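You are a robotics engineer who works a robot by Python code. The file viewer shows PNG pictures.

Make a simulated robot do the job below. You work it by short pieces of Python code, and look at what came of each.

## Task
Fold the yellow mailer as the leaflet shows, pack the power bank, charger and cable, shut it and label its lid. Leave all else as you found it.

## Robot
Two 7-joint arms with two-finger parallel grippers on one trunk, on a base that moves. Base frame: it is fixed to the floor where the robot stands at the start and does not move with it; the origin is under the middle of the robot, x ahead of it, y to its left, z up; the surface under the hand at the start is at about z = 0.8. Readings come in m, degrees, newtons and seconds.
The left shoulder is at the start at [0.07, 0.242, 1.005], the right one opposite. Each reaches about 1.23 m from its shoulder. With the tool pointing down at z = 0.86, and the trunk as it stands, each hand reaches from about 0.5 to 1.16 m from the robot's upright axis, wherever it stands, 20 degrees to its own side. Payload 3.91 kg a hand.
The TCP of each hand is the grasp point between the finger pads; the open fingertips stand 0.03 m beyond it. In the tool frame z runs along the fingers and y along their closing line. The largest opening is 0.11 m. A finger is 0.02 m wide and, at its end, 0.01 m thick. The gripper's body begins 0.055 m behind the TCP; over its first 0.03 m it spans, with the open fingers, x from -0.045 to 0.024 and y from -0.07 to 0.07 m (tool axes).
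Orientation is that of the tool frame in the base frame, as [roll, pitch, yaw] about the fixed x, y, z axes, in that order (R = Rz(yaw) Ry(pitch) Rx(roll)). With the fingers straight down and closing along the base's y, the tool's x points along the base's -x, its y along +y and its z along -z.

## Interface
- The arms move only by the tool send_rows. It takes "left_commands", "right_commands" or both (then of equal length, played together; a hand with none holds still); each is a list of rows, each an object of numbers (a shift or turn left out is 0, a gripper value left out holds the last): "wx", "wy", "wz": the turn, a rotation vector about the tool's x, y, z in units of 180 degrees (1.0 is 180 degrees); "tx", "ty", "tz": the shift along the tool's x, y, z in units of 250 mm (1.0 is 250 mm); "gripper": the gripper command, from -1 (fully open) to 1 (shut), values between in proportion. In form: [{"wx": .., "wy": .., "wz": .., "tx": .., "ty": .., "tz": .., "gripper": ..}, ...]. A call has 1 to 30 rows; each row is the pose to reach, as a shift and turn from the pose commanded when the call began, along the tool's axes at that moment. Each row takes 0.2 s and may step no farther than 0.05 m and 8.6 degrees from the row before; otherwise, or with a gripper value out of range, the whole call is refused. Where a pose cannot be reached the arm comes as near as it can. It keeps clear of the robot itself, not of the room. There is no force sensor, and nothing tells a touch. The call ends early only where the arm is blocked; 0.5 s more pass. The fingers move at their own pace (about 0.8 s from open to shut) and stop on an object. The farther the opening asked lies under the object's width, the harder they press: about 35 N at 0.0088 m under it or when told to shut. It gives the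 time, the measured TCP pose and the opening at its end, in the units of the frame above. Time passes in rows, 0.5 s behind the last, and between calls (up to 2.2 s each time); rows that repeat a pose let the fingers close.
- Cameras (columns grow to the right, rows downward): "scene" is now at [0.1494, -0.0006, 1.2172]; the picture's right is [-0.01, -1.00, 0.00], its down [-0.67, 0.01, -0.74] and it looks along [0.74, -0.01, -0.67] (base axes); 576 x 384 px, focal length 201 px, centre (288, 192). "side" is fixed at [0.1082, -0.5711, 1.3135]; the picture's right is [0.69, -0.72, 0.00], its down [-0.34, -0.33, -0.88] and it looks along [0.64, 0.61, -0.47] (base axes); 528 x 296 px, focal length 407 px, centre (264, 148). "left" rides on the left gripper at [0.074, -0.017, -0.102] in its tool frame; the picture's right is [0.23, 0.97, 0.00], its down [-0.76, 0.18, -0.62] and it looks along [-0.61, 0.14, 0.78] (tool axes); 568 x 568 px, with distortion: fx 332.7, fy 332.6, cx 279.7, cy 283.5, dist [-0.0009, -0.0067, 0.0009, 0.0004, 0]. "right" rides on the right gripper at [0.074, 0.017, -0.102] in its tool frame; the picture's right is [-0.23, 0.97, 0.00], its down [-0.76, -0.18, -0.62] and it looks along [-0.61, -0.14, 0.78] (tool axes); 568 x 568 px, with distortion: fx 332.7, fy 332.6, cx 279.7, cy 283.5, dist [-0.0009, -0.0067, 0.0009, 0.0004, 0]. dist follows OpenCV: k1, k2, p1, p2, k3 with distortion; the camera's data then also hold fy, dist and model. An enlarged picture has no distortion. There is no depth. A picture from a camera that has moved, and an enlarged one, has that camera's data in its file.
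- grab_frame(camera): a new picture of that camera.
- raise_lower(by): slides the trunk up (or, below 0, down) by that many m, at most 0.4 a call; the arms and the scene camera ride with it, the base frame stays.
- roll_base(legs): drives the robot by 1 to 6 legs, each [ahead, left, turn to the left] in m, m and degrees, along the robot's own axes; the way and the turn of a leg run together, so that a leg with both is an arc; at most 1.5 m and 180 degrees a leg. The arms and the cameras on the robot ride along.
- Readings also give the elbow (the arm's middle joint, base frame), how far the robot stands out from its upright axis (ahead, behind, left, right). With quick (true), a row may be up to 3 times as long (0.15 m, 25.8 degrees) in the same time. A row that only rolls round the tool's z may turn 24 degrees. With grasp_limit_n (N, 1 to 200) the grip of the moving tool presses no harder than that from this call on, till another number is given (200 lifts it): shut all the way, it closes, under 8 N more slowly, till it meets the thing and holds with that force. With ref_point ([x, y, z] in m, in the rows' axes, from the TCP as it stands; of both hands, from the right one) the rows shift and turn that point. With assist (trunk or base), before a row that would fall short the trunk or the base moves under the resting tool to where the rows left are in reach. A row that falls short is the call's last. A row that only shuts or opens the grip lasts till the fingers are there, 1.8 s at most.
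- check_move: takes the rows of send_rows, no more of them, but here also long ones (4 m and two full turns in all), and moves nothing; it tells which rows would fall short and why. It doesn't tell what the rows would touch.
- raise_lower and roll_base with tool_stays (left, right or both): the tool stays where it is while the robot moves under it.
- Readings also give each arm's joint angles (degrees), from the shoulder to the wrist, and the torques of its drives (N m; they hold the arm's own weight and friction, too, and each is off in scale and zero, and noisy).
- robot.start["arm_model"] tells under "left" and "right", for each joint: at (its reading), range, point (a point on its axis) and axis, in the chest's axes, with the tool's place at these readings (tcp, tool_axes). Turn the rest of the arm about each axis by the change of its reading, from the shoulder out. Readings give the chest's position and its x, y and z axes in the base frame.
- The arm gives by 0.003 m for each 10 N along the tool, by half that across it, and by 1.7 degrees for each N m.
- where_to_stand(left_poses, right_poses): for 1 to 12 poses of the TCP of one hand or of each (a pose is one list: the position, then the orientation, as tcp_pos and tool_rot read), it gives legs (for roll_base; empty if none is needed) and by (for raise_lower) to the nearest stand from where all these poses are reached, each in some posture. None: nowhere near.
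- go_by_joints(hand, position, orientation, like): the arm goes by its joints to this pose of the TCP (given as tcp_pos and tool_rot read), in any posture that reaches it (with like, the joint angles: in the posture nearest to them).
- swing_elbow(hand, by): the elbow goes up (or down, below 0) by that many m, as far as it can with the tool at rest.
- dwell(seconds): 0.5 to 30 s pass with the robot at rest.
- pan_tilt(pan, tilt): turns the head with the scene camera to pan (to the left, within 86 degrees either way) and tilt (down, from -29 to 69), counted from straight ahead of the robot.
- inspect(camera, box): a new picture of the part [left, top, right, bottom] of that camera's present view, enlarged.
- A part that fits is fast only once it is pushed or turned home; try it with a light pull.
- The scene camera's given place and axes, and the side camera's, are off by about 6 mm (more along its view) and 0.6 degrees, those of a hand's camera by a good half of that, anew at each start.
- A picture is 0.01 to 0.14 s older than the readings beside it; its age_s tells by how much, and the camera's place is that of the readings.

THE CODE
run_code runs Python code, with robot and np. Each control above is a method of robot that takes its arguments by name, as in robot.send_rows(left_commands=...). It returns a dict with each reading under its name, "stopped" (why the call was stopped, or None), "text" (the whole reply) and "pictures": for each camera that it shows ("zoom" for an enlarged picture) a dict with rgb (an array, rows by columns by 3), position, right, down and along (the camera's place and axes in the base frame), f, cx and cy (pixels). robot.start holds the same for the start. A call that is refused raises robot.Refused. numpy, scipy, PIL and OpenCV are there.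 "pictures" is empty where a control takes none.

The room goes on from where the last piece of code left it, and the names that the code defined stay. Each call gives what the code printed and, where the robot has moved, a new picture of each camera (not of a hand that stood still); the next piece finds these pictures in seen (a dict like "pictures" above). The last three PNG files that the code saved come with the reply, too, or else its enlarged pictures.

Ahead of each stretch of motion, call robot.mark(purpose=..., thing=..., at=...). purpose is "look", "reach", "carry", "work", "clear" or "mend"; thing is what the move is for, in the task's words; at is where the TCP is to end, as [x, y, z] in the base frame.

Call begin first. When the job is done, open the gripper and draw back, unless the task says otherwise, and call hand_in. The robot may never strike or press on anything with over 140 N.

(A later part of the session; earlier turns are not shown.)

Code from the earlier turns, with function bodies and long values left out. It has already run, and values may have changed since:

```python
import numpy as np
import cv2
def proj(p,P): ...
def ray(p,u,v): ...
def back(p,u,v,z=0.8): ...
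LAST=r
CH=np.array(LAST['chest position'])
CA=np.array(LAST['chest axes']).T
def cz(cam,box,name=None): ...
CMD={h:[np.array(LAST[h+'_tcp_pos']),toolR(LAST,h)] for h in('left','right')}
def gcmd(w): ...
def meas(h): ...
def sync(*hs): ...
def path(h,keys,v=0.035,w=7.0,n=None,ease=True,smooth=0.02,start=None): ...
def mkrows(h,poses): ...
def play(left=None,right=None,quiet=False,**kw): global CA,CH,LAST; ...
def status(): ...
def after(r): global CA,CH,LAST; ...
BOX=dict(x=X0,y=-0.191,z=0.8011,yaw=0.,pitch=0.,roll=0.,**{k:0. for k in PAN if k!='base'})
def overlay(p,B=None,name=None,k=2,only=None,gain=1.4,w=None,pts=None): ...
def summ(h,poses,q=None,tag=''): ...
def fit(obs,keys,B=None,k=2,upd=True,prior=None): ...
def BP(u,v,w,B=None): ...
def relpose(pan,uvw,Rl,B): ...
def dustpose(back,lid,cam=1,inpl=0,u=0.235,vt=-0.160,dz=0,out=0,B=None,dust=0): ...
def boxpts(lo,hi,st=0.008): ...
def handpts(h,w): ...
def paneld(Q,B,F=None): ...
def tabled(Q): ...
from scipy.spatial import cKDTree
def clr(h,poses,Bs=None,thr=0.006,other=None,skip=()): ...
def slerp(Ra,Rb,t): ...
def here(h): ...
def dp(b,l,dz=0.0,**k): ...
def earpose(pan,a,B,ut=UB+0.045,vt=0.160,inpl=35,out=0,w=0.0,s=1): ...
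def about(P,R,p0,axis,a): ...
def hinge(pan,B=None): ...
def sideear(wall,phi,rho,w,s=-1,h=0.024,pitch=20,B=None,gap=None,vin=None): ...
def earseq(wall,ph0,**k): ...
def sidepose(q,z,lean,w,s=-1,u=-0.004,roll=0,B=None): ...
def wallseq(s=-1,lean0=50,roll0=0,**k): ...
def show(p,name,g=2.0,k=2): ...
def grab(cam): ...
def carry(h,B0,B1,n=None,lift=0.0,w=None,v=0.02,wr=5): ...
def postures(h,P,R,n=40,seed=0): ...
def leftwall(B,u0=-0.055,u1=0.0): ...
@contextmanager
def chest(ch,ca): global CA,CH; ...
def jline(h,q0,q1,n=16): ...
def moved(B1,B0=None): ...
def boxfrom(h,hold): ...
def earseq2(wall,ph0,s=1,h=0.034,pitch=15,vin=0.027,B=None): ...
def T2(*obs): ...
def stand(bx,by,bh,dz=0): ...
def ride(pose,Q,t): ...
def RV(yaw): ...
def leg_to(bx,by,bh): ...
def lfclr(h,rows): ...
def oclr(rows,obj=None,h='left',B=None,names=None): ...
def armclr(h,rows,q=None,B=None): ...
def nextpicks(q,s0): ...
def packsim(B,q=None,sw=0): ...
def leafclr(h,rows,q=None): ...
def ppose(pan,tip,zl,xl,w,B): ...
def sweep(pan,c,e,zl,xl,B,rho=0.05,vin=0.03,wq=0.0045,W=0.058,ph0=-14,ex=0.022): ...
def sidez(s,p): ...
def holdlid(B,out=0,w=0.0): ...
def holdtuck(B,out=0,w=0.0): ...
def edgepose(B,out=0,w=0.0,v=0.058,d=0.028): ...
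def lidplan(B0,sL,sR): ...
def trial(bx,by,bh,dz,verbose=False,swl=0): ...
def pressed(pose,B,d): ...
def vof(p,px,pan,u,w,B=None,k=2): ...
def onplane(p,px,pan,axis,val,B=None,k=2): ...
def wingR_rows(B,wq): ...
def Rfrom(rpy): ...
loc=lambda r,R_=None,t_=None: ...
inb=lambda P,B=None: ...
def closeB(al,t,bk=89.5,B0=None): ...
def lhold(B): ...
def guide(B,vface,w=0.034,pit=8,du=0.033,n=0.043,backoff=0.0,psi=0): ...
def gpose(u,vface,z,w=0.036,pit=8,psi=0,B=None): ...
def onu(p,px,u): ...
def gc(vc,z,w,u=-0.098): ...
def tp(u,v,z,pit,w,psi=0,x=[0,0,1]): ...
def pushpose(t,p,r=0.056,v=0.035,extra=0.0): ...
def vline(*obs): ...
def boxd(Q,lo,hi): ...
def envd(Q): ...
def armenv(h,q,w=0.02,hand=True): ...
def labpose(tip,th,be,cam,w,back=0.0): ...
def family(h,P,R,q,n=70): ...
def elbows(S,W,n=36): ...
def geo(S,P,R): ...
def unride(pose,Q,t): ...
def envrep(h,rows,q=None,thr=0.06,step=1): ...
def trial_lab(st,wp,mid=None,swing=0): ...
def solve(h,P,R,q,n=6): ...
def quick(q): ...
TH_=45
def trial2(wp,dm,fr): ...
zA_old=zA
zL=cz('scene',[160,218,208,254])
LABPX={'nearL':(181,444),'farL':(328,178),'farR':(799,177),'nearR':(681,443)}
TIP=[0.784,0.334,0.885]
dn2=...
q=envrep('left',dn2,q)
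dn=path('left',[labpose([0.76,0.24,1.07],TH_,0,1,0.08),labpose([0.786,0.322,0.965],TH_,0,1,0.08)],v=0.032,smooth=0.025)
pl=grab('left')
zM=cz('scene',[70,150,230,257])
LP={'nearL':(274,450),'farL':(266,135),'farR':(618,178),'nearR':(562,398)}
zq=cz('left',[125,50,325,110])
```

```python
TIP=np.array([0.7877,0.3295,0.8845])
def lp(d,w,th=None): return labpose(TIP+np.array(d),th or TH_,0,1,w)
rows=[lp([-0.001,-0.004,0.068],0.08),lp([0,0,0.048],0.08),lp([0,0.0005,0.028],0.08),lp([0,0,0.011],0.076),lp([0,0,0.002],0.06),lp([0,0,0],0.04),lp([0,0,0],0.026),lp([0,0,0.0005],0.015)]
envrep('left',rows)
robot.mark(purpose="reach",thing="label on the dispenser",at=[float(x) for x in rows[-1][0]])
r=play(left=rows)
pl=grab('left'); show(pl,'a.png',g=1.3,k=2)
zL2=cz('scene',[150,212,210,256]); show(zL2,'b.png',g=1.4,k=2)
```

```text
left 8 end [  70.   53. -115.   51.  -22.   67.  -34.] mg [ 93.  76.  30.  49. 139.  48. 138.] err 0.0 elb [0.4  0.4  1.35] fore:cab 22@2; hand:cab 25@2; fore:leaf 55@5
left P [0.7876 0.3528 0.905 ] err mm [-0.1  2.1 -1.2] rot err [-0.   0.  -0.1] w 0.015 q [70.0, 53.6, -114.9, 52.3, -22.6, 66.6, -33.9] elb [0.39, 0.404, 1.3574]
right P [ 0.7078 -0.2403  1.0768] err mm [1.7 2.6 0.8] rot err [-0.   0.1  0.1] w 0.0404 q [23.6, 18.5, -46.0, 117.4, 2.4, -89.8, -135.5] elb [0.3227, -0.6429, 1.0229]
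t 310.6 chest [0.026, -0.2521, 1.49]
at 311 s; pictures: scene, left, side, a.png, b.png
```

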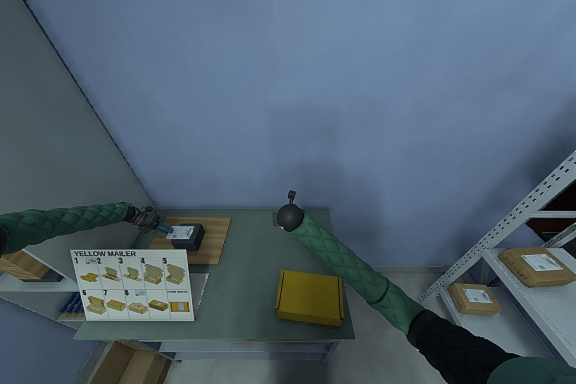

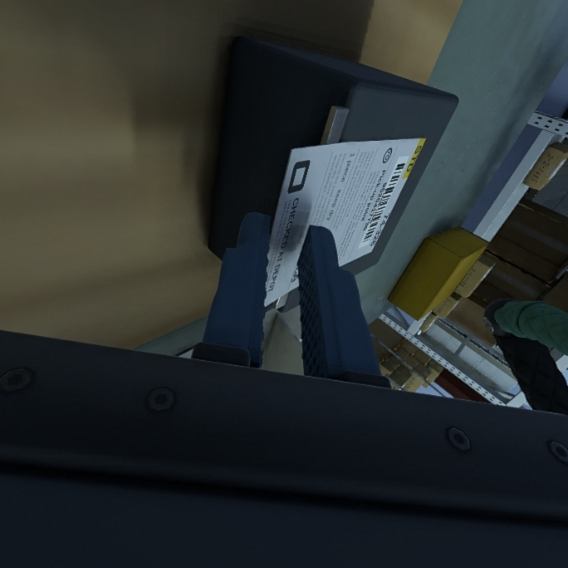

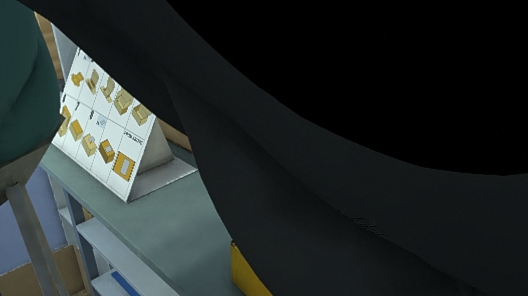

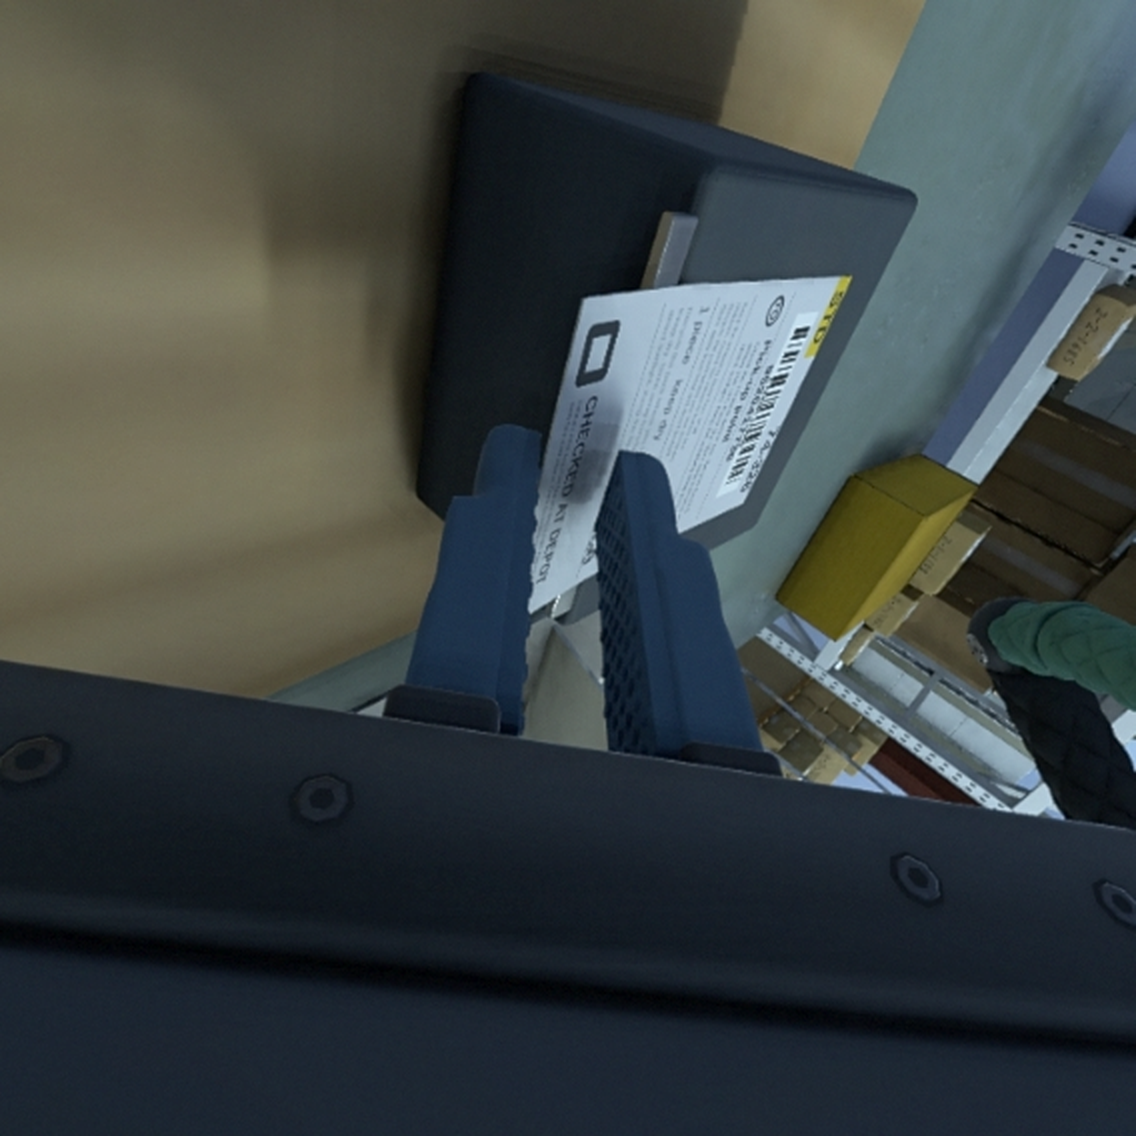

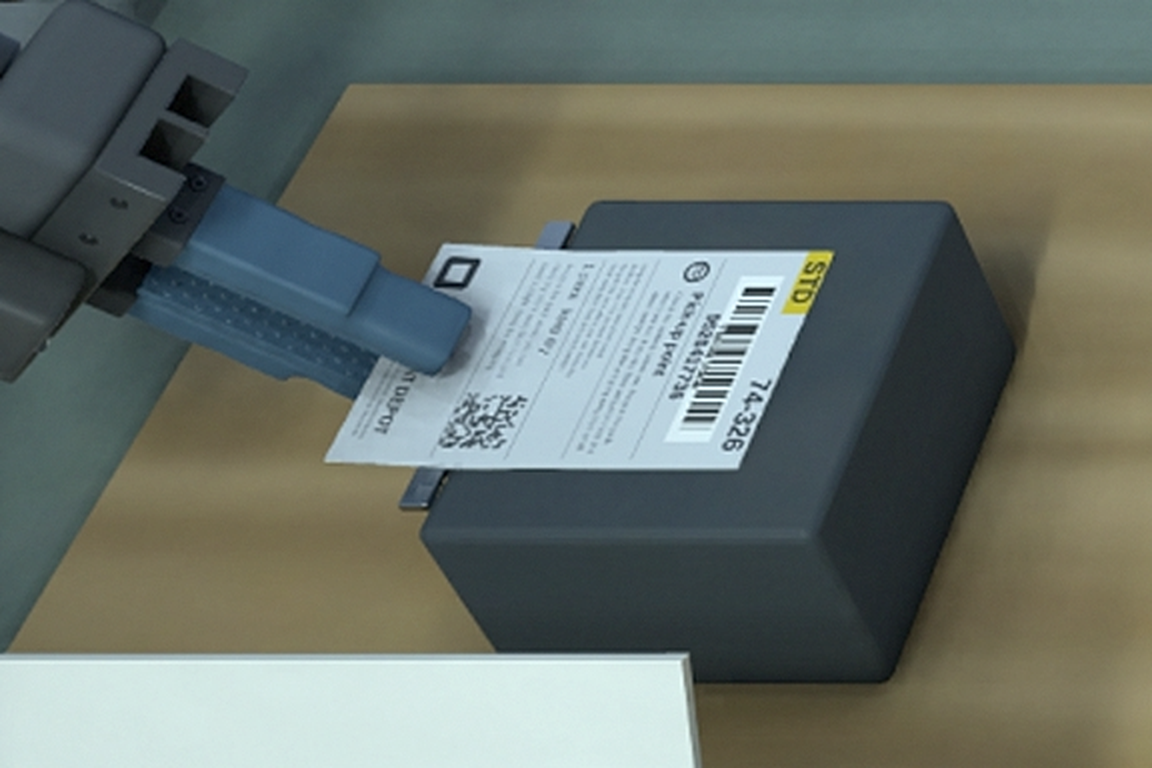

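```python
rows=[lp([0,-0.003,0.005],0.011),lp([0,-0.0055,0.009],0.005),lp([0,-0.0055,0.009],0.0),lp([0,-0.0055,0.009],0.0)]
robot.mark(purpose="reach",thing="label on the dispenser (pinch its free end)",at=[float(x) for x in rows[-1][0]])
r=play(left=rows)
pl=grab('left'); zq=cz('left',[220,100,440,320]); show(zq,'a.png',g=1.5,k=2)
zL2=cz('scene',[150,212,210,256]); show(zL2,'b.png',g=1.4,k=2)
```

```text
left P [0.7866 0.344  0.9176] err mm [-1.1 -1.2  2.9] rot err [-0.9  0.  -0.1] w 0.0 q [70.8, 54.3, -114.7, 54.1, -22.7, 66.5, -32.9] elb [0.3863, 0.4106, 1.3636]
right P [ 0.7074 -0.241   1.0761] err mm [1.3 1.9 0.1] rot err [-0.   0.1 -0. ] w 0.0404 q [23.6, 18.4, -46.0, 117.2, 2.4, -89.8, -135.5] elb [0.3256, -0.6409, 1.0209]
t 311.7 chest [0.0228, -0.2541, 1.4899]
at 312 s; pictures: scene, left, side, a.png, b.png
```

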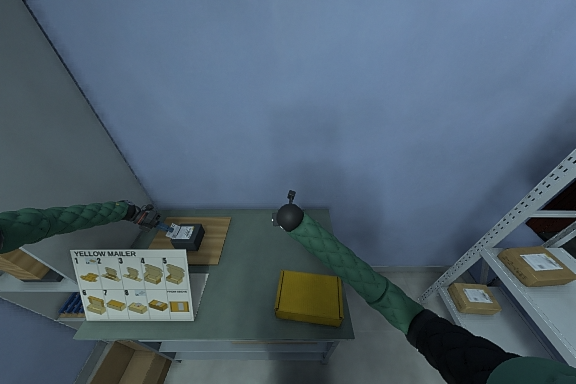

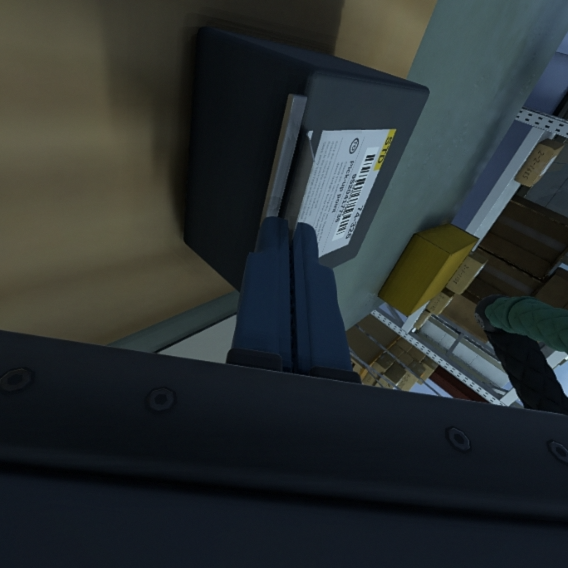

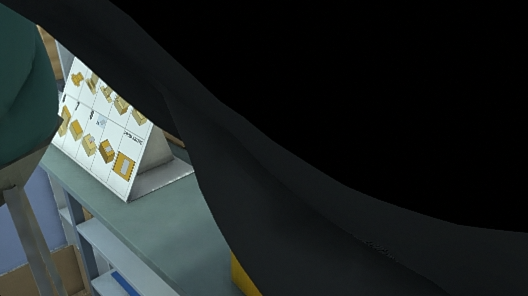

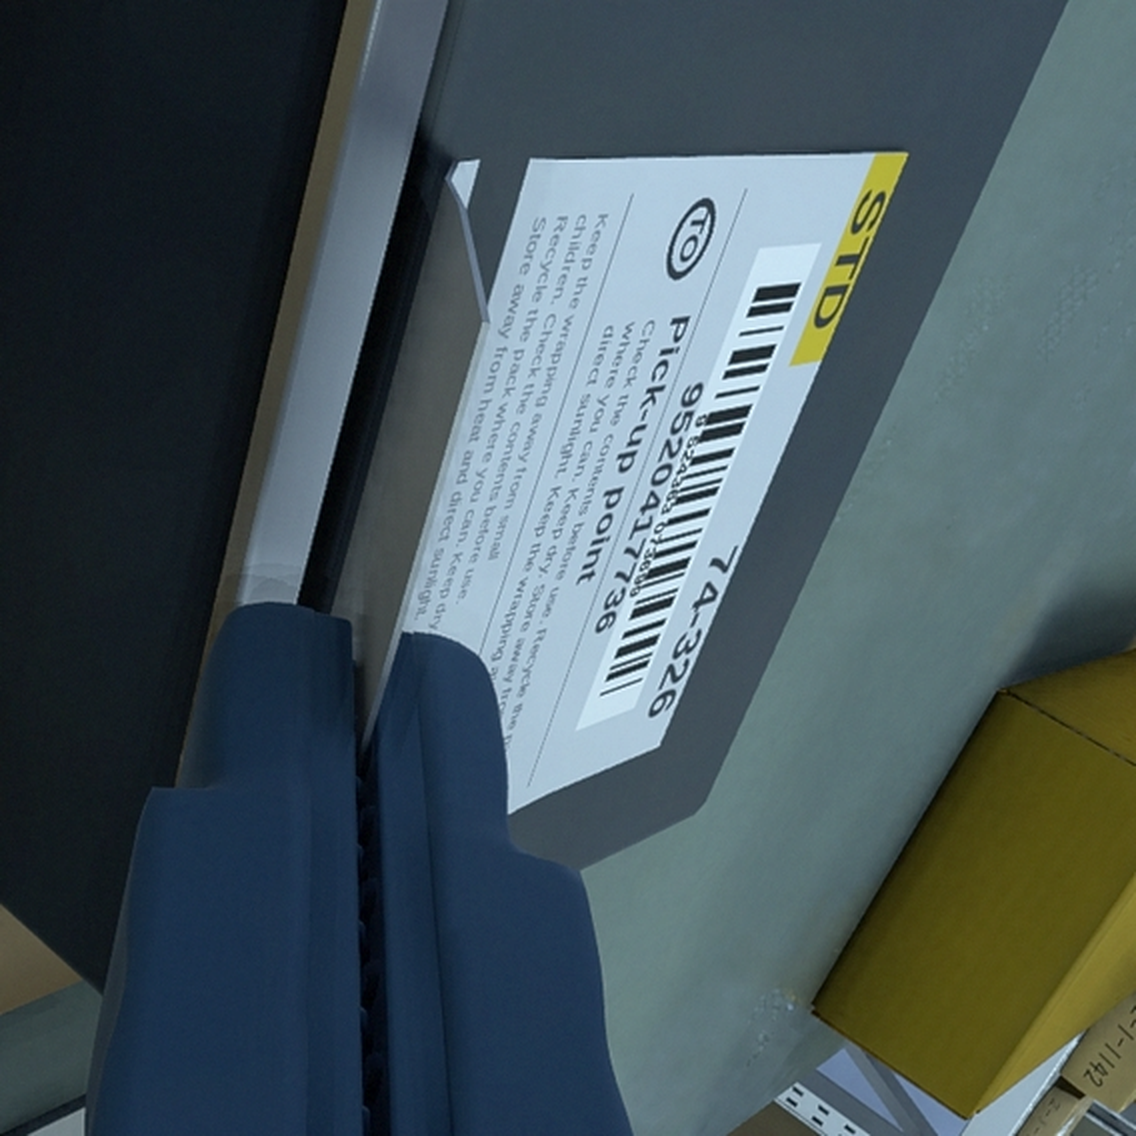

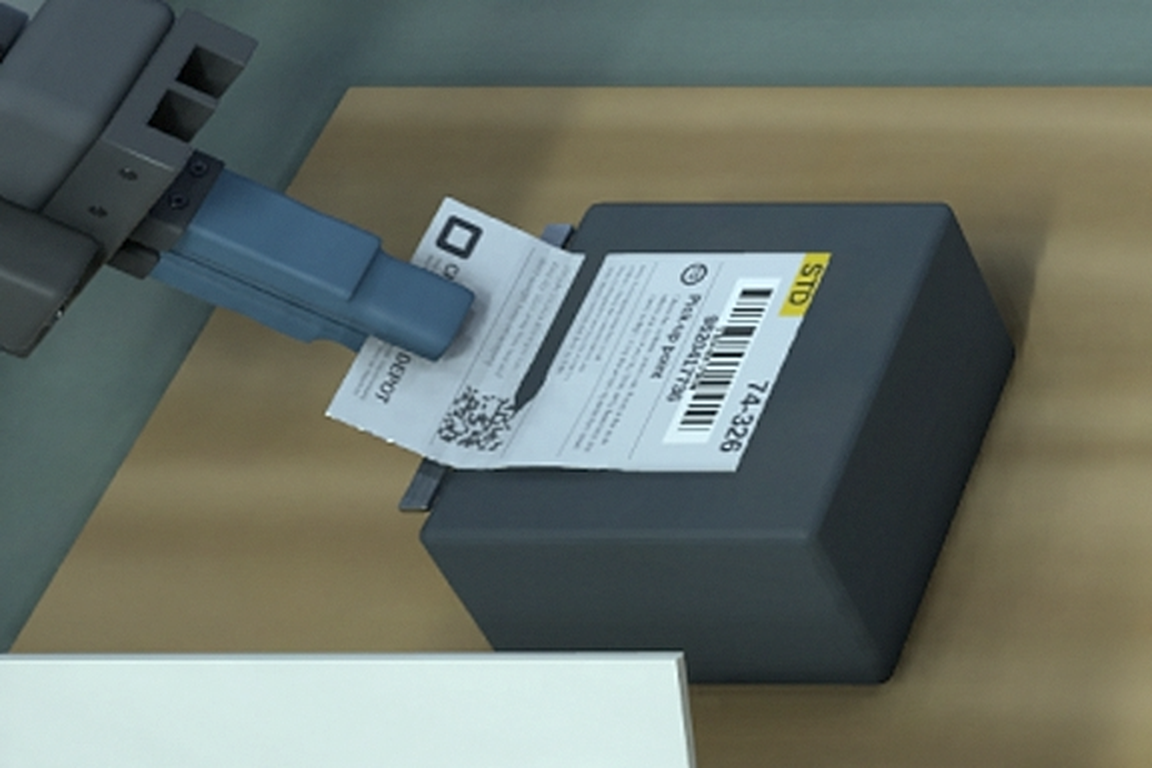

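```python
rows=[lp([0,-0.0055-0.3*a+0.0,0.009+0.72*a],0.0) for a in (0.008,0.024,0.044,0.066,0.088,0.108,0.122)]
for r_ in rows: print(np.round(r_[0]+r_[1][:,2]*0.03,4))
envrep('left',rows)
robot.mark(purpose="work",thing="label (peel it off the dispenser)",at=[float(x) for x in rows[-1][0]])
r=play(left=rows)
pl=grab('left'); show(pl,'a.png',g=1.4,k=2)
zL2=cz('scene',[146,200,216,252]); show(zL2,'b.png',g=1.4,k=2)
```

```text
[0.7877 0.3216 0.8993]
[0.7877 0.3168 0.9108]
[0.7877 0.3108 0.9252]
[0.7877 0.3042 0.941 ]
[0.7877 0.2976 0.9569]
[0.7877 0.2916 0.9713]
[0.7877 0.2874 0.9813]
left 7 end [  80.   59. -117.   66.  -27.   63.  -24.] mg [ 90.  76.  30.  51. 137.  48. 140.] err 0.0 elb [0.37 0.44 1.42] fore:cab 31@0; hand:cab 33@0
left P [0.7897 0.309  1.0023] err mm [ 2.   0.4 -0.3] rot err [-0.1 -0.1 -0. ] w 0.0 q [82.0, 59.6, -119.4, 68.4, -27.0, 62.1, -23.7] elb [0.3609, 0.4404, 1.4276]
right P [ 0.7073 -0.2408  1.0757] err mm [ 1.2  2.1 -0.3] rot err [-0.   0.1 -0. ] w 0.0404 q [23.8, 18.4, -45.9, 117.6, 2.6, -90.3, -135.5] elb [0.3244, -0.64, 1.022]
t 313.6 chest [0.0231, -0.2529, 1.4859]
at 314 s; pictures: scene, left, side, a.png, b.png
```

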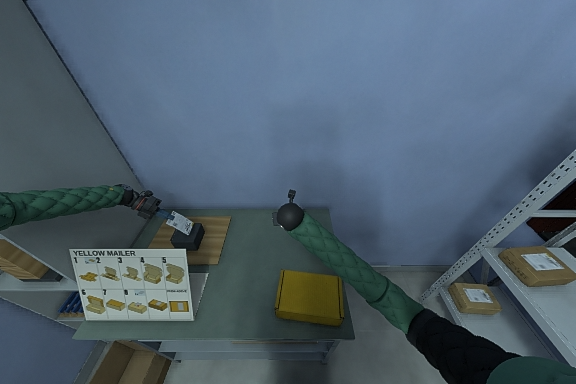

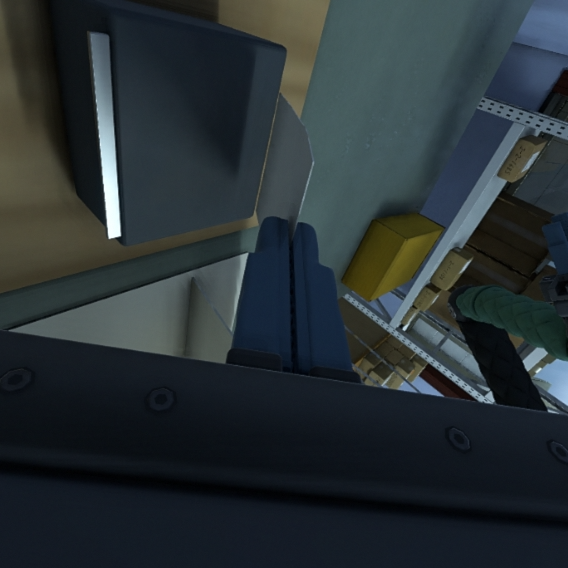

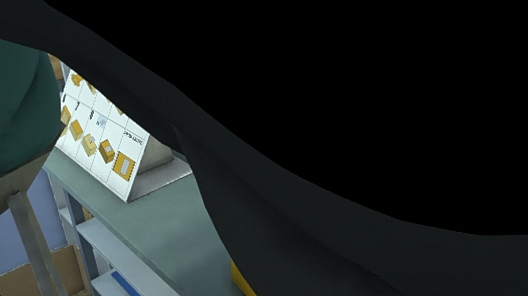

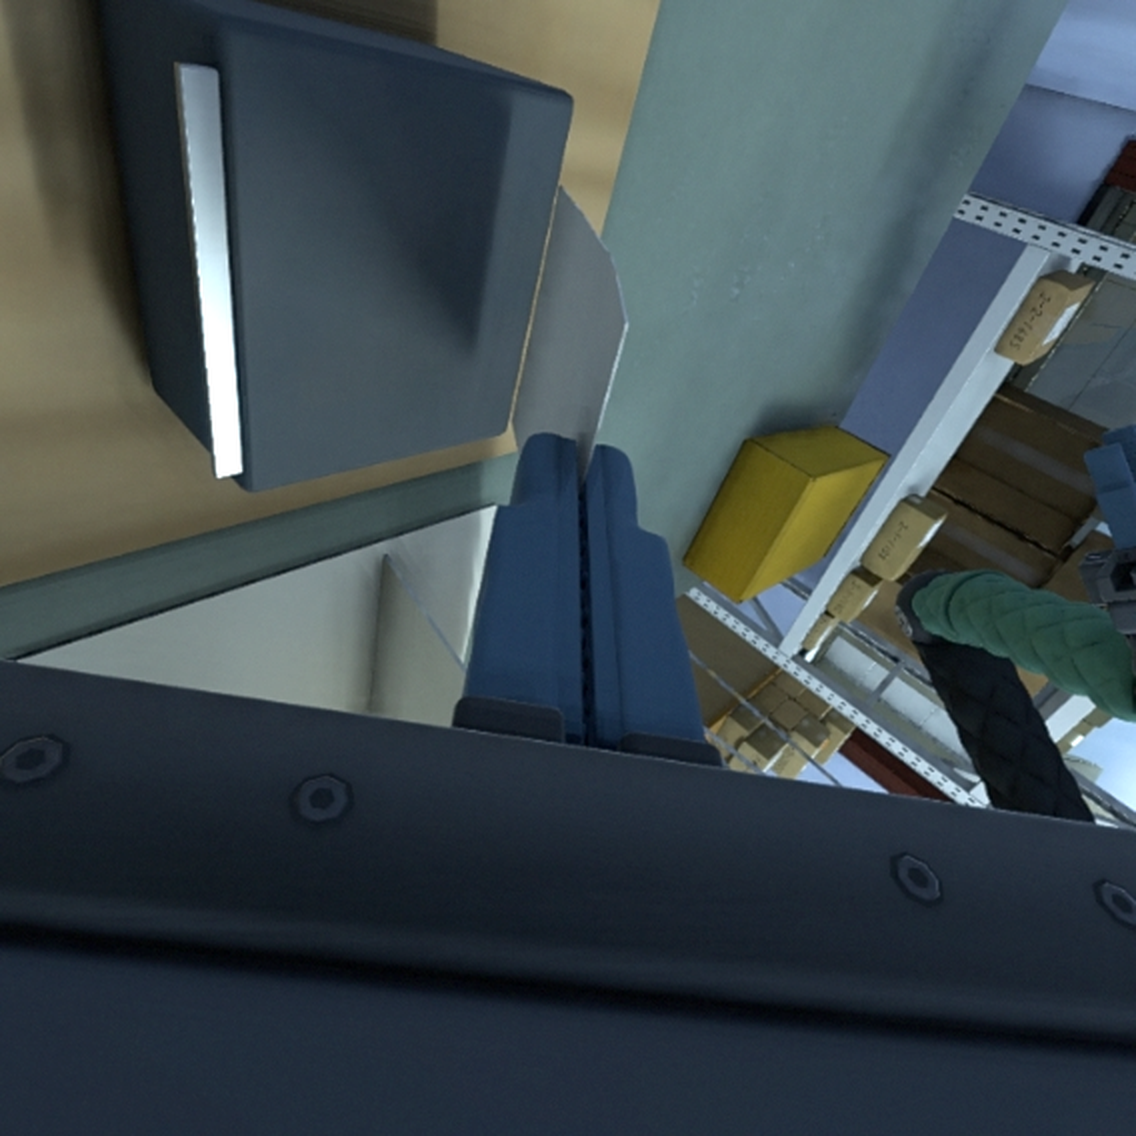

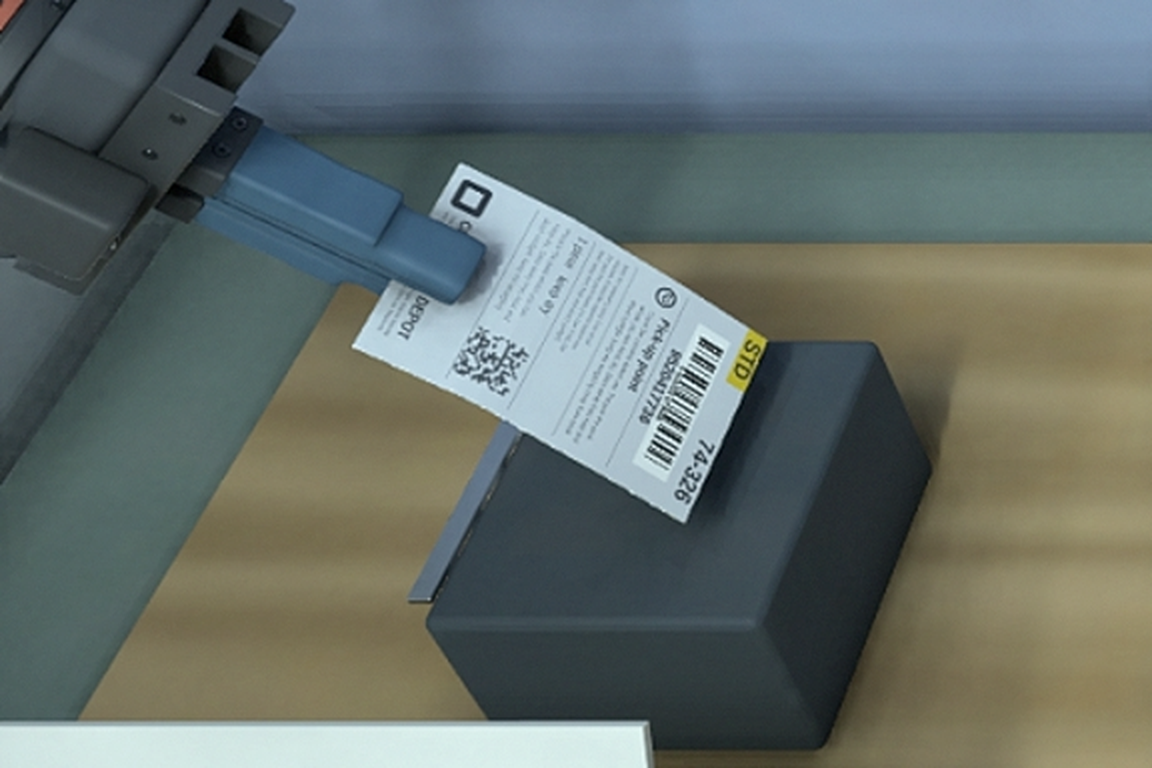

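```python
Pm,Rm=meas('left'); intool=lambda X: Rm.T@(X-Pm)
cs_={}
for k,a,b in (('heldFar',(461,163),(627,323)),('freeFar',(768,343),(562,186)),('freeNear',(686,522),(511,421))):
    X,e=T2((zL2,*a),(pl,*b)); cs_[k]=intool(X); print(k,np.round(X,4),e,np.round(cs_[k]*1000,1))
o_,d_=ray(zL2,352/2,347/2); o_=intool(o_); d_=Rm.T@d_; X=o_+d_*(0-o_[1])/d_[1]; print('heldNear on pad plane',np.round(X*1000,1))
o_,d_=ray(zL2,461/2,163/2); o_=intool(o_); d_=Rm.T@d_; X=o_+d_*(0-o_[1])/d_[1]; print('heldFar on pad plane',np.round(X*1000,1))
print(np.round(Rm,2))
# label place from the leaflet
zP=cz('scene',[163,292,197,320]); show(zP,'a.png',g=1.2,k=2)
```

```text
heldFar [0.8273 0.3011 0.9928] [0.0007, 0.0007] [37.6 -1.2 12.4]
freeFar [0.8263 0.2291 0.9043] [0.0014, 0.0014] [ 36.4 -13.1 125.8]
freeNear [0.7506 0.2298 0.9046] [0.0004, 0.0004] [-39.2 -13.3 125.1]
heldNear on pad plane [-40.5   0.   11.4]
heldFar on pad plane [35.8  0.  12.1]
[[ 1.   -0.    0.  ]
 [ 0.   -0.71 -0.71]
 [ 0.    0.71 -0.71]]
at 314 s; pictures: a.png
```

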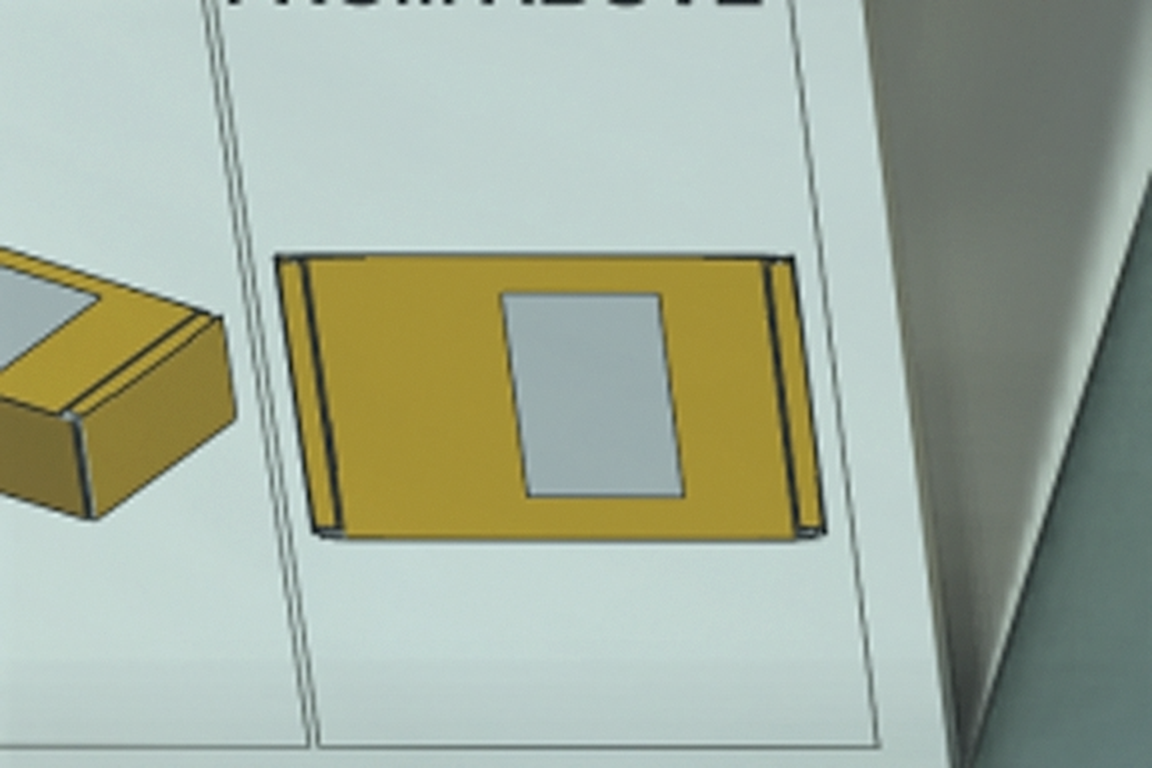

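```python
H=cv2.getPerspectiveTransform(np.float32([(275,255),(794,256),(827,540),(315,540)]),np.float32([(0.0786,0.12555),(0.0786,-0.12555),(-0.081,-0.12555),(-0.081,0.12555)]))
lc=cv2.perspectiveTransform(np.float32([[(502,294),(659,294),(685,496),(528,496)]]),H)[0]; print(np.round(lc*1000,1),np.round(lc.mean(0)*1000,1))
LU,LV=-0.0005,-0.0195
LABOBJ=np.array([[x,-0.016*max(0,(z-0.04)/0.085)**1.3,z] for x in (-0.039,0,0.037) for z in np.linspace(0.012,0.1255,8)])
def laypose(u,z,pit,w=0.0,v=None,B=None,psi=0):
    cp,sp=np.cos(np.radians(pit)),np.sin(np.radians(pit)); c_,s_=np.cos(np.radians(psi)),np.sin(np.radians(psi))
    return ppose('base',[u,(LV+0.0012) if v is None else v,z],[cp*c_,cp*s_,-sp],[-s_,c_,0],w,B or BOX)
x0,y0,h0=LAST['robot x, y, heading']
for ST2 in ((x0,y0,h0),(-0.12,-0.28,0),(-0.22,-0.30,0),(-0.28,-0.34,-1)):
    Q,t=stand(*ST2,0)
    up1=labpose([0.775,0.20,1.07],42,0,1,0.0)
    endp=laypose(-0.05,0.16,20)
    midp=(np.array([0.70,0.02,1.09]),slerp(up1[1],endp[1],0.2),0.0)
    rows=path('left',[up1,midp],v=0.035,w=7,smooth=0.03)
    print(ST2); q=envrep('left',rows,step=2)
    with chest(Q@CH+t,Q@CA):
        st_=ride(midp,Q,t); rows2=path('left',[endp,laypose(-0.04,0.095,10)],start=st_,v=0.035,w=7,smooth=0.02); envrep('left',rows2,q,step=2)
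    print('   right hand at',np.round(ride((CMD['right'][0],CMD['right'][1],0),Q,t)[0],3))
```

```text
[[ 57.2  18.4]
 [ 57.4 -57.8]
 [-56.  -58.4]
 [-56.   18.5]] [  0.6 -19.8]
(0.0087, -0.2601, 1.0)
left 12 end [  93.   62. -127.  110.  -36.   19.    8.] mg [ 77.  82.  20.  34. 128.  53. 149.] err 0.0 elb [0.35 0.46 1.48] fore:cab 58@0
left 18 end [  48.   14. -127.  111.  -41. -109.   22.] mg [ 75.  37.   8.  13. 123.   6. 150.] err 0.0 elb [0.46 0.09 1.11] up:leaf 42@16; hand:leaf 48@2; fore:leaf 55@16
   right hand at [ 0.706 -0.243  1.076]
(-0.12, -0.28, 0)
left 12 end [  93.   62. -127.  110.  -36.   19.    8.] mg [ 77.  82.  20.  34. 128.  53. 149.] err 0.0 elb [0.35 0.46 1.48] fore:cab 58@0
left 15 end [  55.   17. -124.  106.  -34.  -98.   27.] mg [ 76.  40.  11.  19. 128.  17. 145.] err 0.0 elb [0.38 0.1  1.17] hand:leaf 35@0; hand:table 48@14
   right hand at [ 0.578 -0.275  1.076]
(-0.22, -0.3, 0)
left 12 end [  93.   62. -127.  110.  -36.   19.    8.] mg [ 77.  82.  20.  34. 128.  53. 149.] err 0.0 elb [0.35 0.46 1.48] fore:cab 58@0
left 14 end [  60.   19. -122.  101.  -31.  -89.   30.] mg [ 77.  42.  13.  24. 128.  26. 142.] err 0.0 elb [0.29 0.1  1.21] 
   right hand at [ 0.478 -0.295  1.076]
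(-0.28, -0.34, -1)
left 12 end [  93.   62. -127.  110.  -36.   19.    8.] mg [ 77.  82.  20.  34. 128.  53. 149.] err 0.0 elb [0.35 0.46 1.48] fore:cab 58@0
left 14 end [  61.   24. -121.   98.  -31.  -82.   32.] mg [ 77.  47.  15.  27. 129.  33. 140.] err 0.0 elb [0.24 0.09 1.23] 
   right hand at [ 0.418 -0.347  1.076]
at 314 s; pictures: none, as the robot has not moved
```

```python
LU,LV=0.0,-0.0197
ST2=(-0.26,-0.33,-1.0)
up1=labpose([0.775,0.19,1.065],43,0,1,0.0); endp=laypose(-0.05,0.16,20)
midp=(np.array([0.70,0.0,1.10]),slerp(up1[1],endp[1],0.2),0.0)
rows=path('left',[up1,midp],v=0.033,w=7,smooth=0.03)
q=envrep('left',rows)
RH=np.vstack(list(handpts('right',0.04).values()))@CMD['right'][1].T+CMD['right'][0]; tr=cKDTree(RH)
print('to right hand',min(tr.query(np.vstack([LABOBJ]+list(handpts('left',0).values()))@R.T+P)[0].min() for P,R,w in rows))
print('label env',{k:round(min(envd(LABOBJ@R.T+P)[k] for P,R,w in rows),3) for k in ('leaf','block','table')})
worst={}
for a in np.linspace(0.0,1,9):
    Qa,ta=stand(x0+(ST2[0]-x0)*a,y0+(ST2[1]-y0)*a,h0+(ST2[2]-h0)*a,0)
    with chest(Qa@CH+ta,Qa@CA):
        for k,v in armenv('left',q,0.0).items(): worst[k]=min(worst.get(k,9),v)
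print('ride',{k:round(v*1000) for k,v in worst.items() if v<0.12})
assert min(worst.values())>0.04
robot.mark(purpose="carry",thing="label to the lid of the yellow mailer",at=[float(x) for x in laypose(-0.039,0.091,12)[0]])
r=play(left=rows)
print({k:round(v*1000) for k,v in armenv('left',np.array(LAST['left_joint angles']),0.0).items() if v<0.15})
r=robot.roll_base(legs=[leg_to(*ST2)]); after(r); print(r['stopped'],r['robot x, y, heading']); sync('left','right'); status()
pr=grab('right'); overlay(pr,BOX,'a.png',gain=1.4,only=['tuck','outL','lid','outR'])
ps=grab('scene'); cc=proj(ps,BP(0,0,0.06)); zN=cz('scene',[cc[0]-48,cc[1]-36,cc[0]+48,cc[1]+36]); overlay(zN,BOX,'c.png',gain=1.4,only=['tuck','outL','lid','outR'])
```

```text
left 13 end [  96.   60. -129.  111.  -38.   17.   13.] mg [ 74.  82.  18.  33. 126.  53. 149.] err 0.0 elb [0.37 0.45 1.49] fore:cab 58@0
to right hand 0.12648533994805844
label env {'leaf': np.float64(0.134), 'block': np.float64(0.029), 'table': np.float64(0.106)}
ride {'up:cab': 90, 'fore:cab': 103, 'fore:leaf': 96, 'hand:leaf': 55}
left P [0.7007 0.0008 1.0993] err mm [ 0.7  0.8 -0.7] rot err [-0.3 -0.1  0.2] w 0.0 q [96.3, 60.7, -129.1, 112.3, -39.5, 16.2, 13.7] elb [0.359, 0.45, 1.5013]
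right P [ 0.7077 -0.2408  1.0761] err mm [1.6 2.1 0.1] rot err [-0.   0.1 -0. ] w 0.0404 q [23.8, 18.4, -46.1, 117.4, 2.5, -90.1, -135.4] elb [0.3247, -0.6437, 1.024]
t 316.6 chest [0.0253, -0.2551, 1.4881]
{'up:cab': 92, 'fore:cab': 105, 'fore:leaf': 121, 'hand:leaf': 86}
None [-0.2616, -0.3305, -1.0]
left P [ 0.4321 -0.0996  1.1012] err mm [0. 0. 0.] rot err [0. 0. 0.] w 0.0 q [96.2, 60.7, -129.0, 112.3, -39.4, 16.3, 13.6] elb [0.109, 0.3586, 1.4986]
right P [ 0.4295 -0.3414  1.0774] err mm [0. 0. 0.] rot err [0. 0. 0.] w 0.0404 q [23.8, 18.5, -46.1, 117.4, 2.5, -90.1, -135.4] elb [0.0342, -0.7234, 1.0237]
t 319.2 chest [-0.2532, -0.3288, 1.4884]
at 319 s; pictures: scene, right, left, side, a.png, c.png
```

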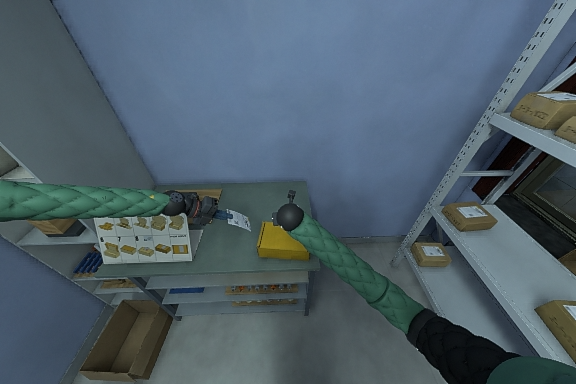

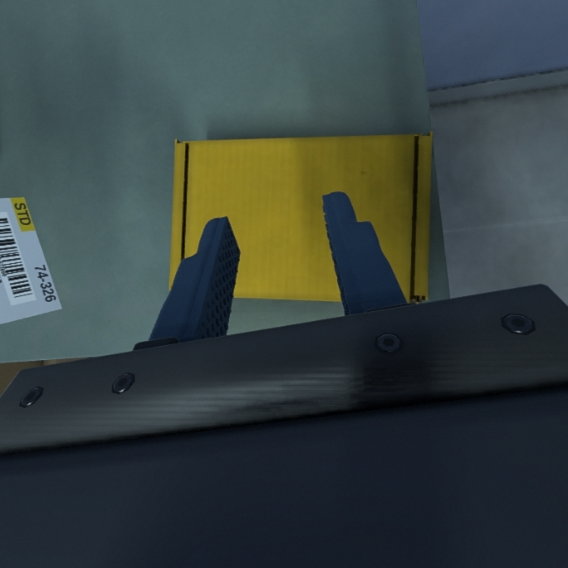

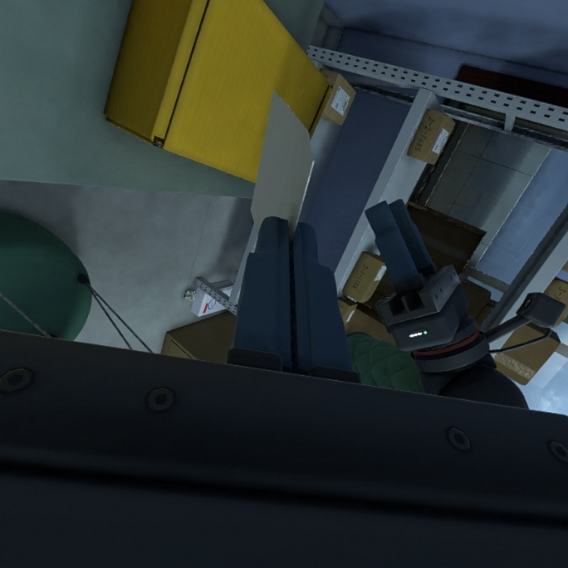

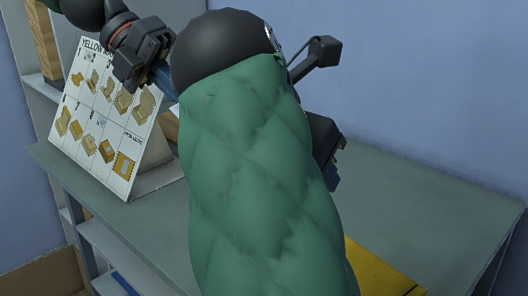

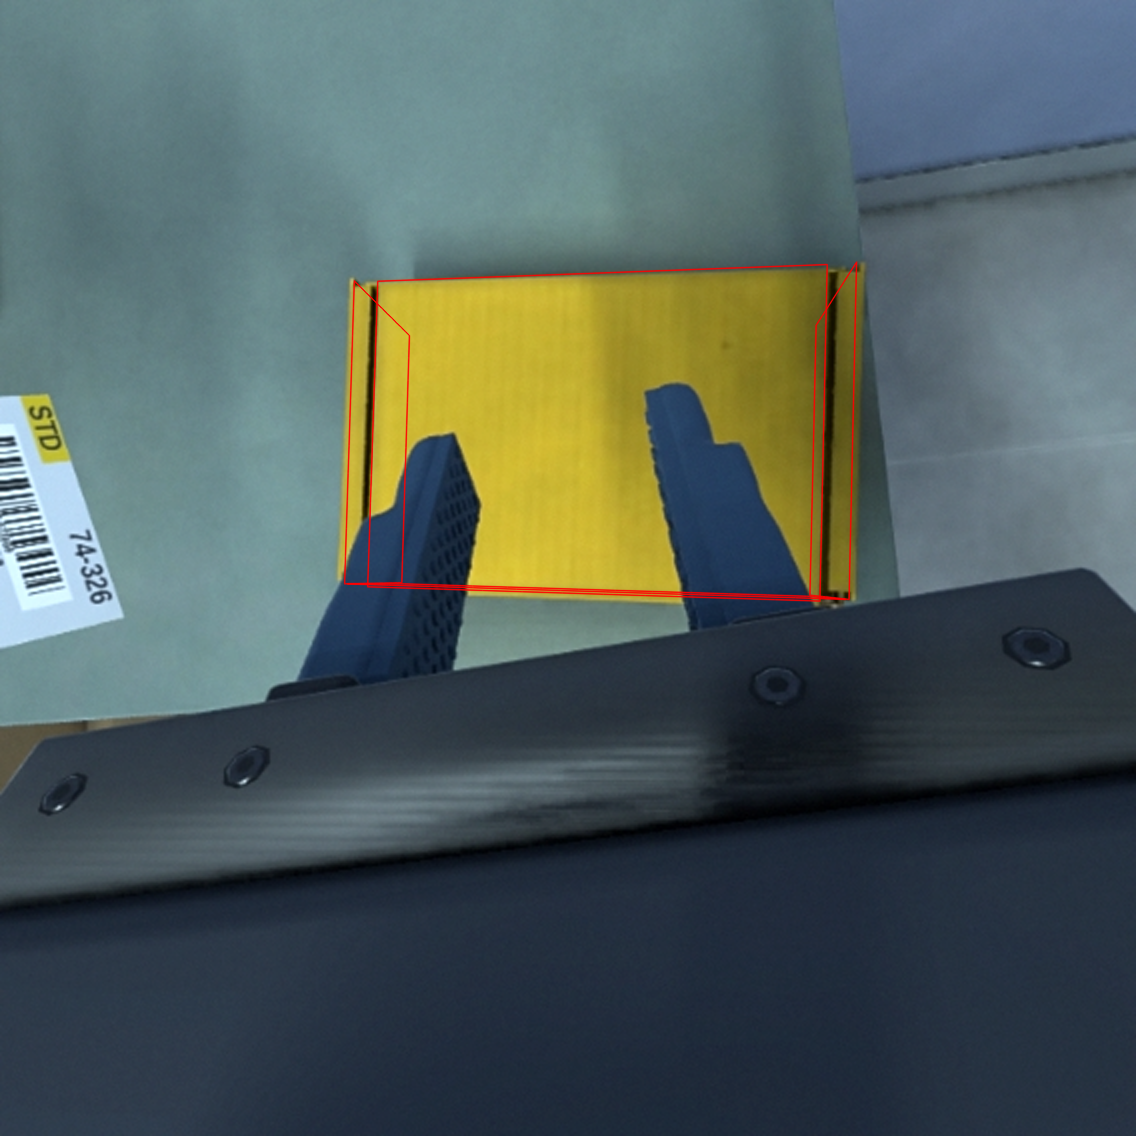

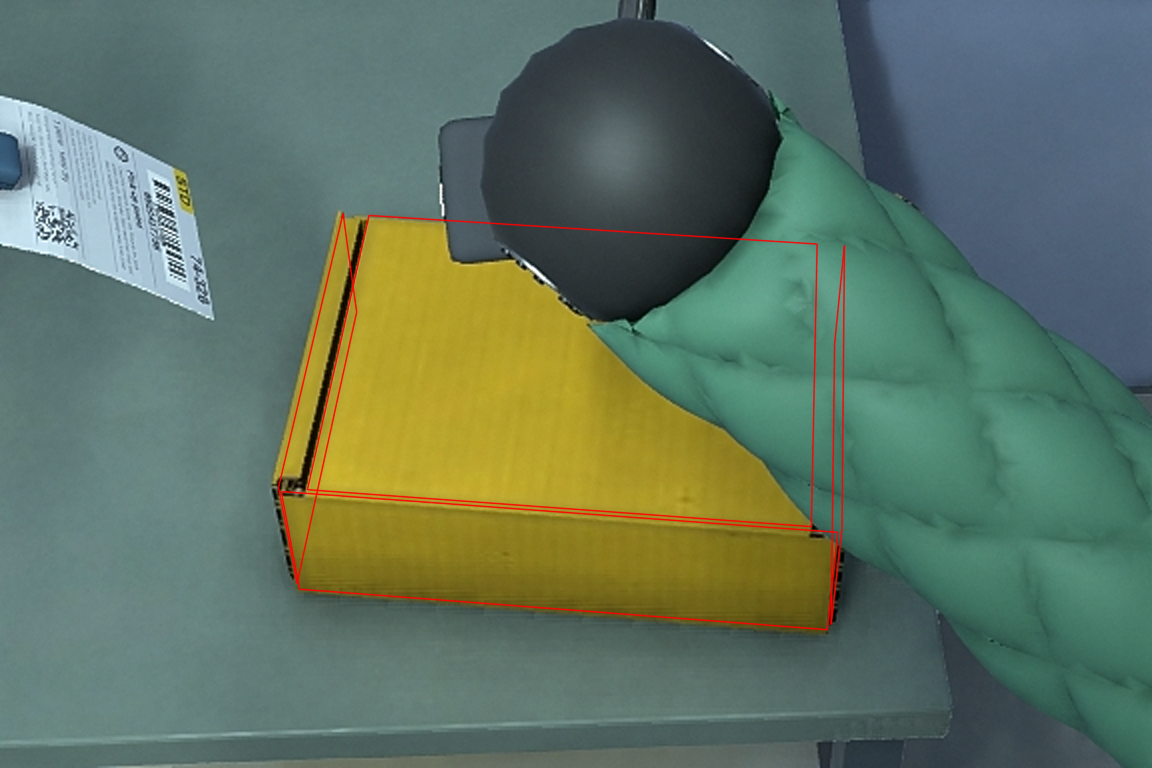

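```python
obs=[(pr,'outL',(0.0786,0.2025,0),(353,280)),(pr,'outR',(0.0786,-0.2025,0),(862,264)),(pr,'outR',(-0.078,-0.2025,0),(853,599)),(zN,'outL',(0.0786,0.2025,0),(340,212)),(zN,'outL',(-0.078,0.2025,0),(276,485))]
fit(obs,['x','y','yaw'])
ZL=0.0801
def rpose(u,z,pit=85,w=0.036,v=None,psi=0):
    cp,sp=np.cos(np.radians(pit)),np.sin(np.radians(pit)); c_,s_=np.cos(np.radians(psi)),np.sin(np.radians(psi))
    return ppose('base',[u,LV if v is None else v,z],[cp*c_,cp*s_,-sp],[sp*c_,sp*s_,cp],w,BOX)
HOV=laypose(-0.033,ZL+0.062,16)
k1=(np.array([0.395,-0.235,1.035]),slerp(CMD['left'][1],HOV[1],0.55),0.0)
k2=laypose(-0.040,ZL+0.090,18,v=LV+0.012,psi=-6)
LD=path('left',[k1,k2,HOV],v=0.026,w=5.5,smooth=0.015); n=len(LD)
RHOV=rpose(0.05,ZL+0.085,88)
RD_=path('right',[rpose(0.045,ZL+0.15,80,v=LV-0.005),RHOV],n=n,smooth=0.02)
for i in range(n):
    P,R,w=RD_[i]; tr=cKDTree(np.vstack(list(handpts('right',w).values()))@R.T+P); P,R,w=LD[i]
    Lq=LABOBJ@R.T+P
    print(i,'lab-right %.0f'%(tr.query(Lq)[0].min()*1000),'hands %.0f'%(tr.query(np.vstack(list(handpts('left',0).values()))@R.T+P)[0].min()*1000),'free end',np.round(inb(Lq[15])*1000))
q=summ('left',LD); summ('left',[laypose(-0.039,ZL+0.0115,12),laypose(-0.08,ZL+0.02,12)],q)
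q=summ('right',RD_); summ('right',[rpose(u,ZL,90) for u in (0.046,0,-0.046)],q)
print(robot.check_move(left_commands=mkrows('left',LD),right_commands=mkrows('right',RD_))['text'])
```

```text
{'x': (0.4933, 0.0002), 'y': (-0.3331, 0.0002), 'yaw': (-7.4963, 0.0925)} res mm [0.2 1.  0.7 1.  0.5]
0 lab-right 118 hands 151 free end [-51. 136. 207.]
1 lab-right 106 hands 137 free end [-46. 121. 201.]
2 lab-right 95 hands 121 free end [-40. 105. 195.]
3 lab-right 87 hands 107 free end [-34.  90. 189.]
4 lab-right 81 hands 96 free end [-29.  76. 183.]
5 lab-right 79 hands 92 free end [-24.  62. 177.]
6 lab-right 78 hands 94 free end [-19.  49. 171.]
7 lab-right 76 hands 99 free end [-11.  37. 165.]
8 lab-right 75 hands 104 free end [ -2.  25. 158.]
9 lab-right 73 hands 100 free end [ 10.  14. 150.]
10 lab-right 67 hands 92 free end [ 23.   3. 142.]
11 lab-right 60 hands 83 free end [ 34.  -6. 132.]
12 lab-right 54 hands 76 free end [ 44. -13. 120.]
13 lab-right 52 hands 73 free end [ 51. -17. 108.]
14 lab-right 51 hands 72 free end [ 54. -18. 100.]
 left 15 end [  66.   25. -120.  105.  -22.  -81.   28.] margin [ 75.  48.  11.  24. 125.  34. 144.] err 0.0 elb [0.27 0.11 1.27] leaf 0.178 maxstep 9.0
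 left 2 end [  61.   24. -123.  104.  -31.  -87.   31.] margin [108.  46.  24.  40. 133.  28. 140.] err 0.0 elb [0.25 0.1  1.23] leaf 0.294 maxstep 5.0
 right 15 end [  34.    7.  -35.   85.   24. -107. -138.] margin [ 90.  30. 101.  28. 140.   7.  34.] err 0.0 elb [ 0.13 -0.62  1.06] leaf 0.415 maxstep 3.0
 right 3 end [  24.    9.  -38.   91.   22. -104. -135.] margin [ 90.  29. 109.  53. 141.  11.  32.] err 0.0 elb [ 0.05 -0.64  1.01] leaf 0.406 maxstep 7.0
every row is in reach
at 319 s; pictures: scene, side
```

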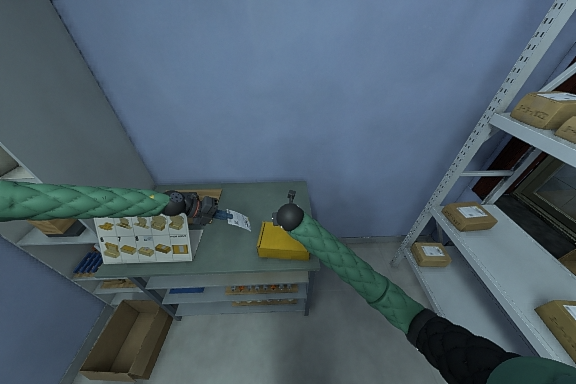

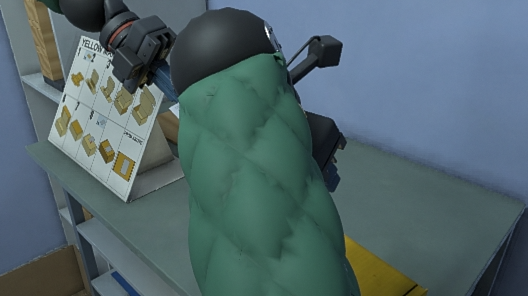

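```python
robot.mark(purpose="carry",thing="label to the lid of the yellow mailer",at=[float(x) for x in LD[-1][0]])
r=play(left=LD,right=RD_)
def labtarget(): return [BP(LU+a,LV+b,ZL+0.0003) for a,b in ((0.0575,0.0383),(0.0575,-0.0383),(-0.0575,-0.0383),(-0.0575,0.0383))]
pr=grab('right'); overlay(pr,BOX,'a.png',gain=1.4,only=['outL','lid','outR'],pts=labtarget())
pl=grab('left'); overlay(pl,BOX,'b.png',gain=1.6,only=['outL','lid','tuck'],pts=labtarget())
zN=cz('scene',[cc[0]-36,cc[1]-27,cc[0]+36,cc[1]+27]); overlay(zN,BOX,'c.png',gain=1.3,only=['outL','lid','outR'],pts=labtarget())
```

```text
left P [ 0.4308 -0.3419  0.9504] err mm [ 1.2  1.5 -1.1] rot err [ 0.1  0.2 -0. ] w 0.0 q [59.4, 28.7, -111.5, 106.5, -26.7, -79.4, 21.2] elb [0.231, 0.1354, 1.2292]
right P [ 0.5423 -0.3577  0.9949] err mm [ 3.   1.3 -1.3] rot err [-0.1 -0.1  0.1] w 0.0359 q [33.6, 7.4, -35.8, 86.5, 24.0, -107.7, -136.9] elb [0.1272, -0.6292, 1.0576]
t 322.6 chest [-0.2493, -0.3312, 1.4884]
at 323 s; pictures: scene, right, left, side, a.png, b.png, c.png
```

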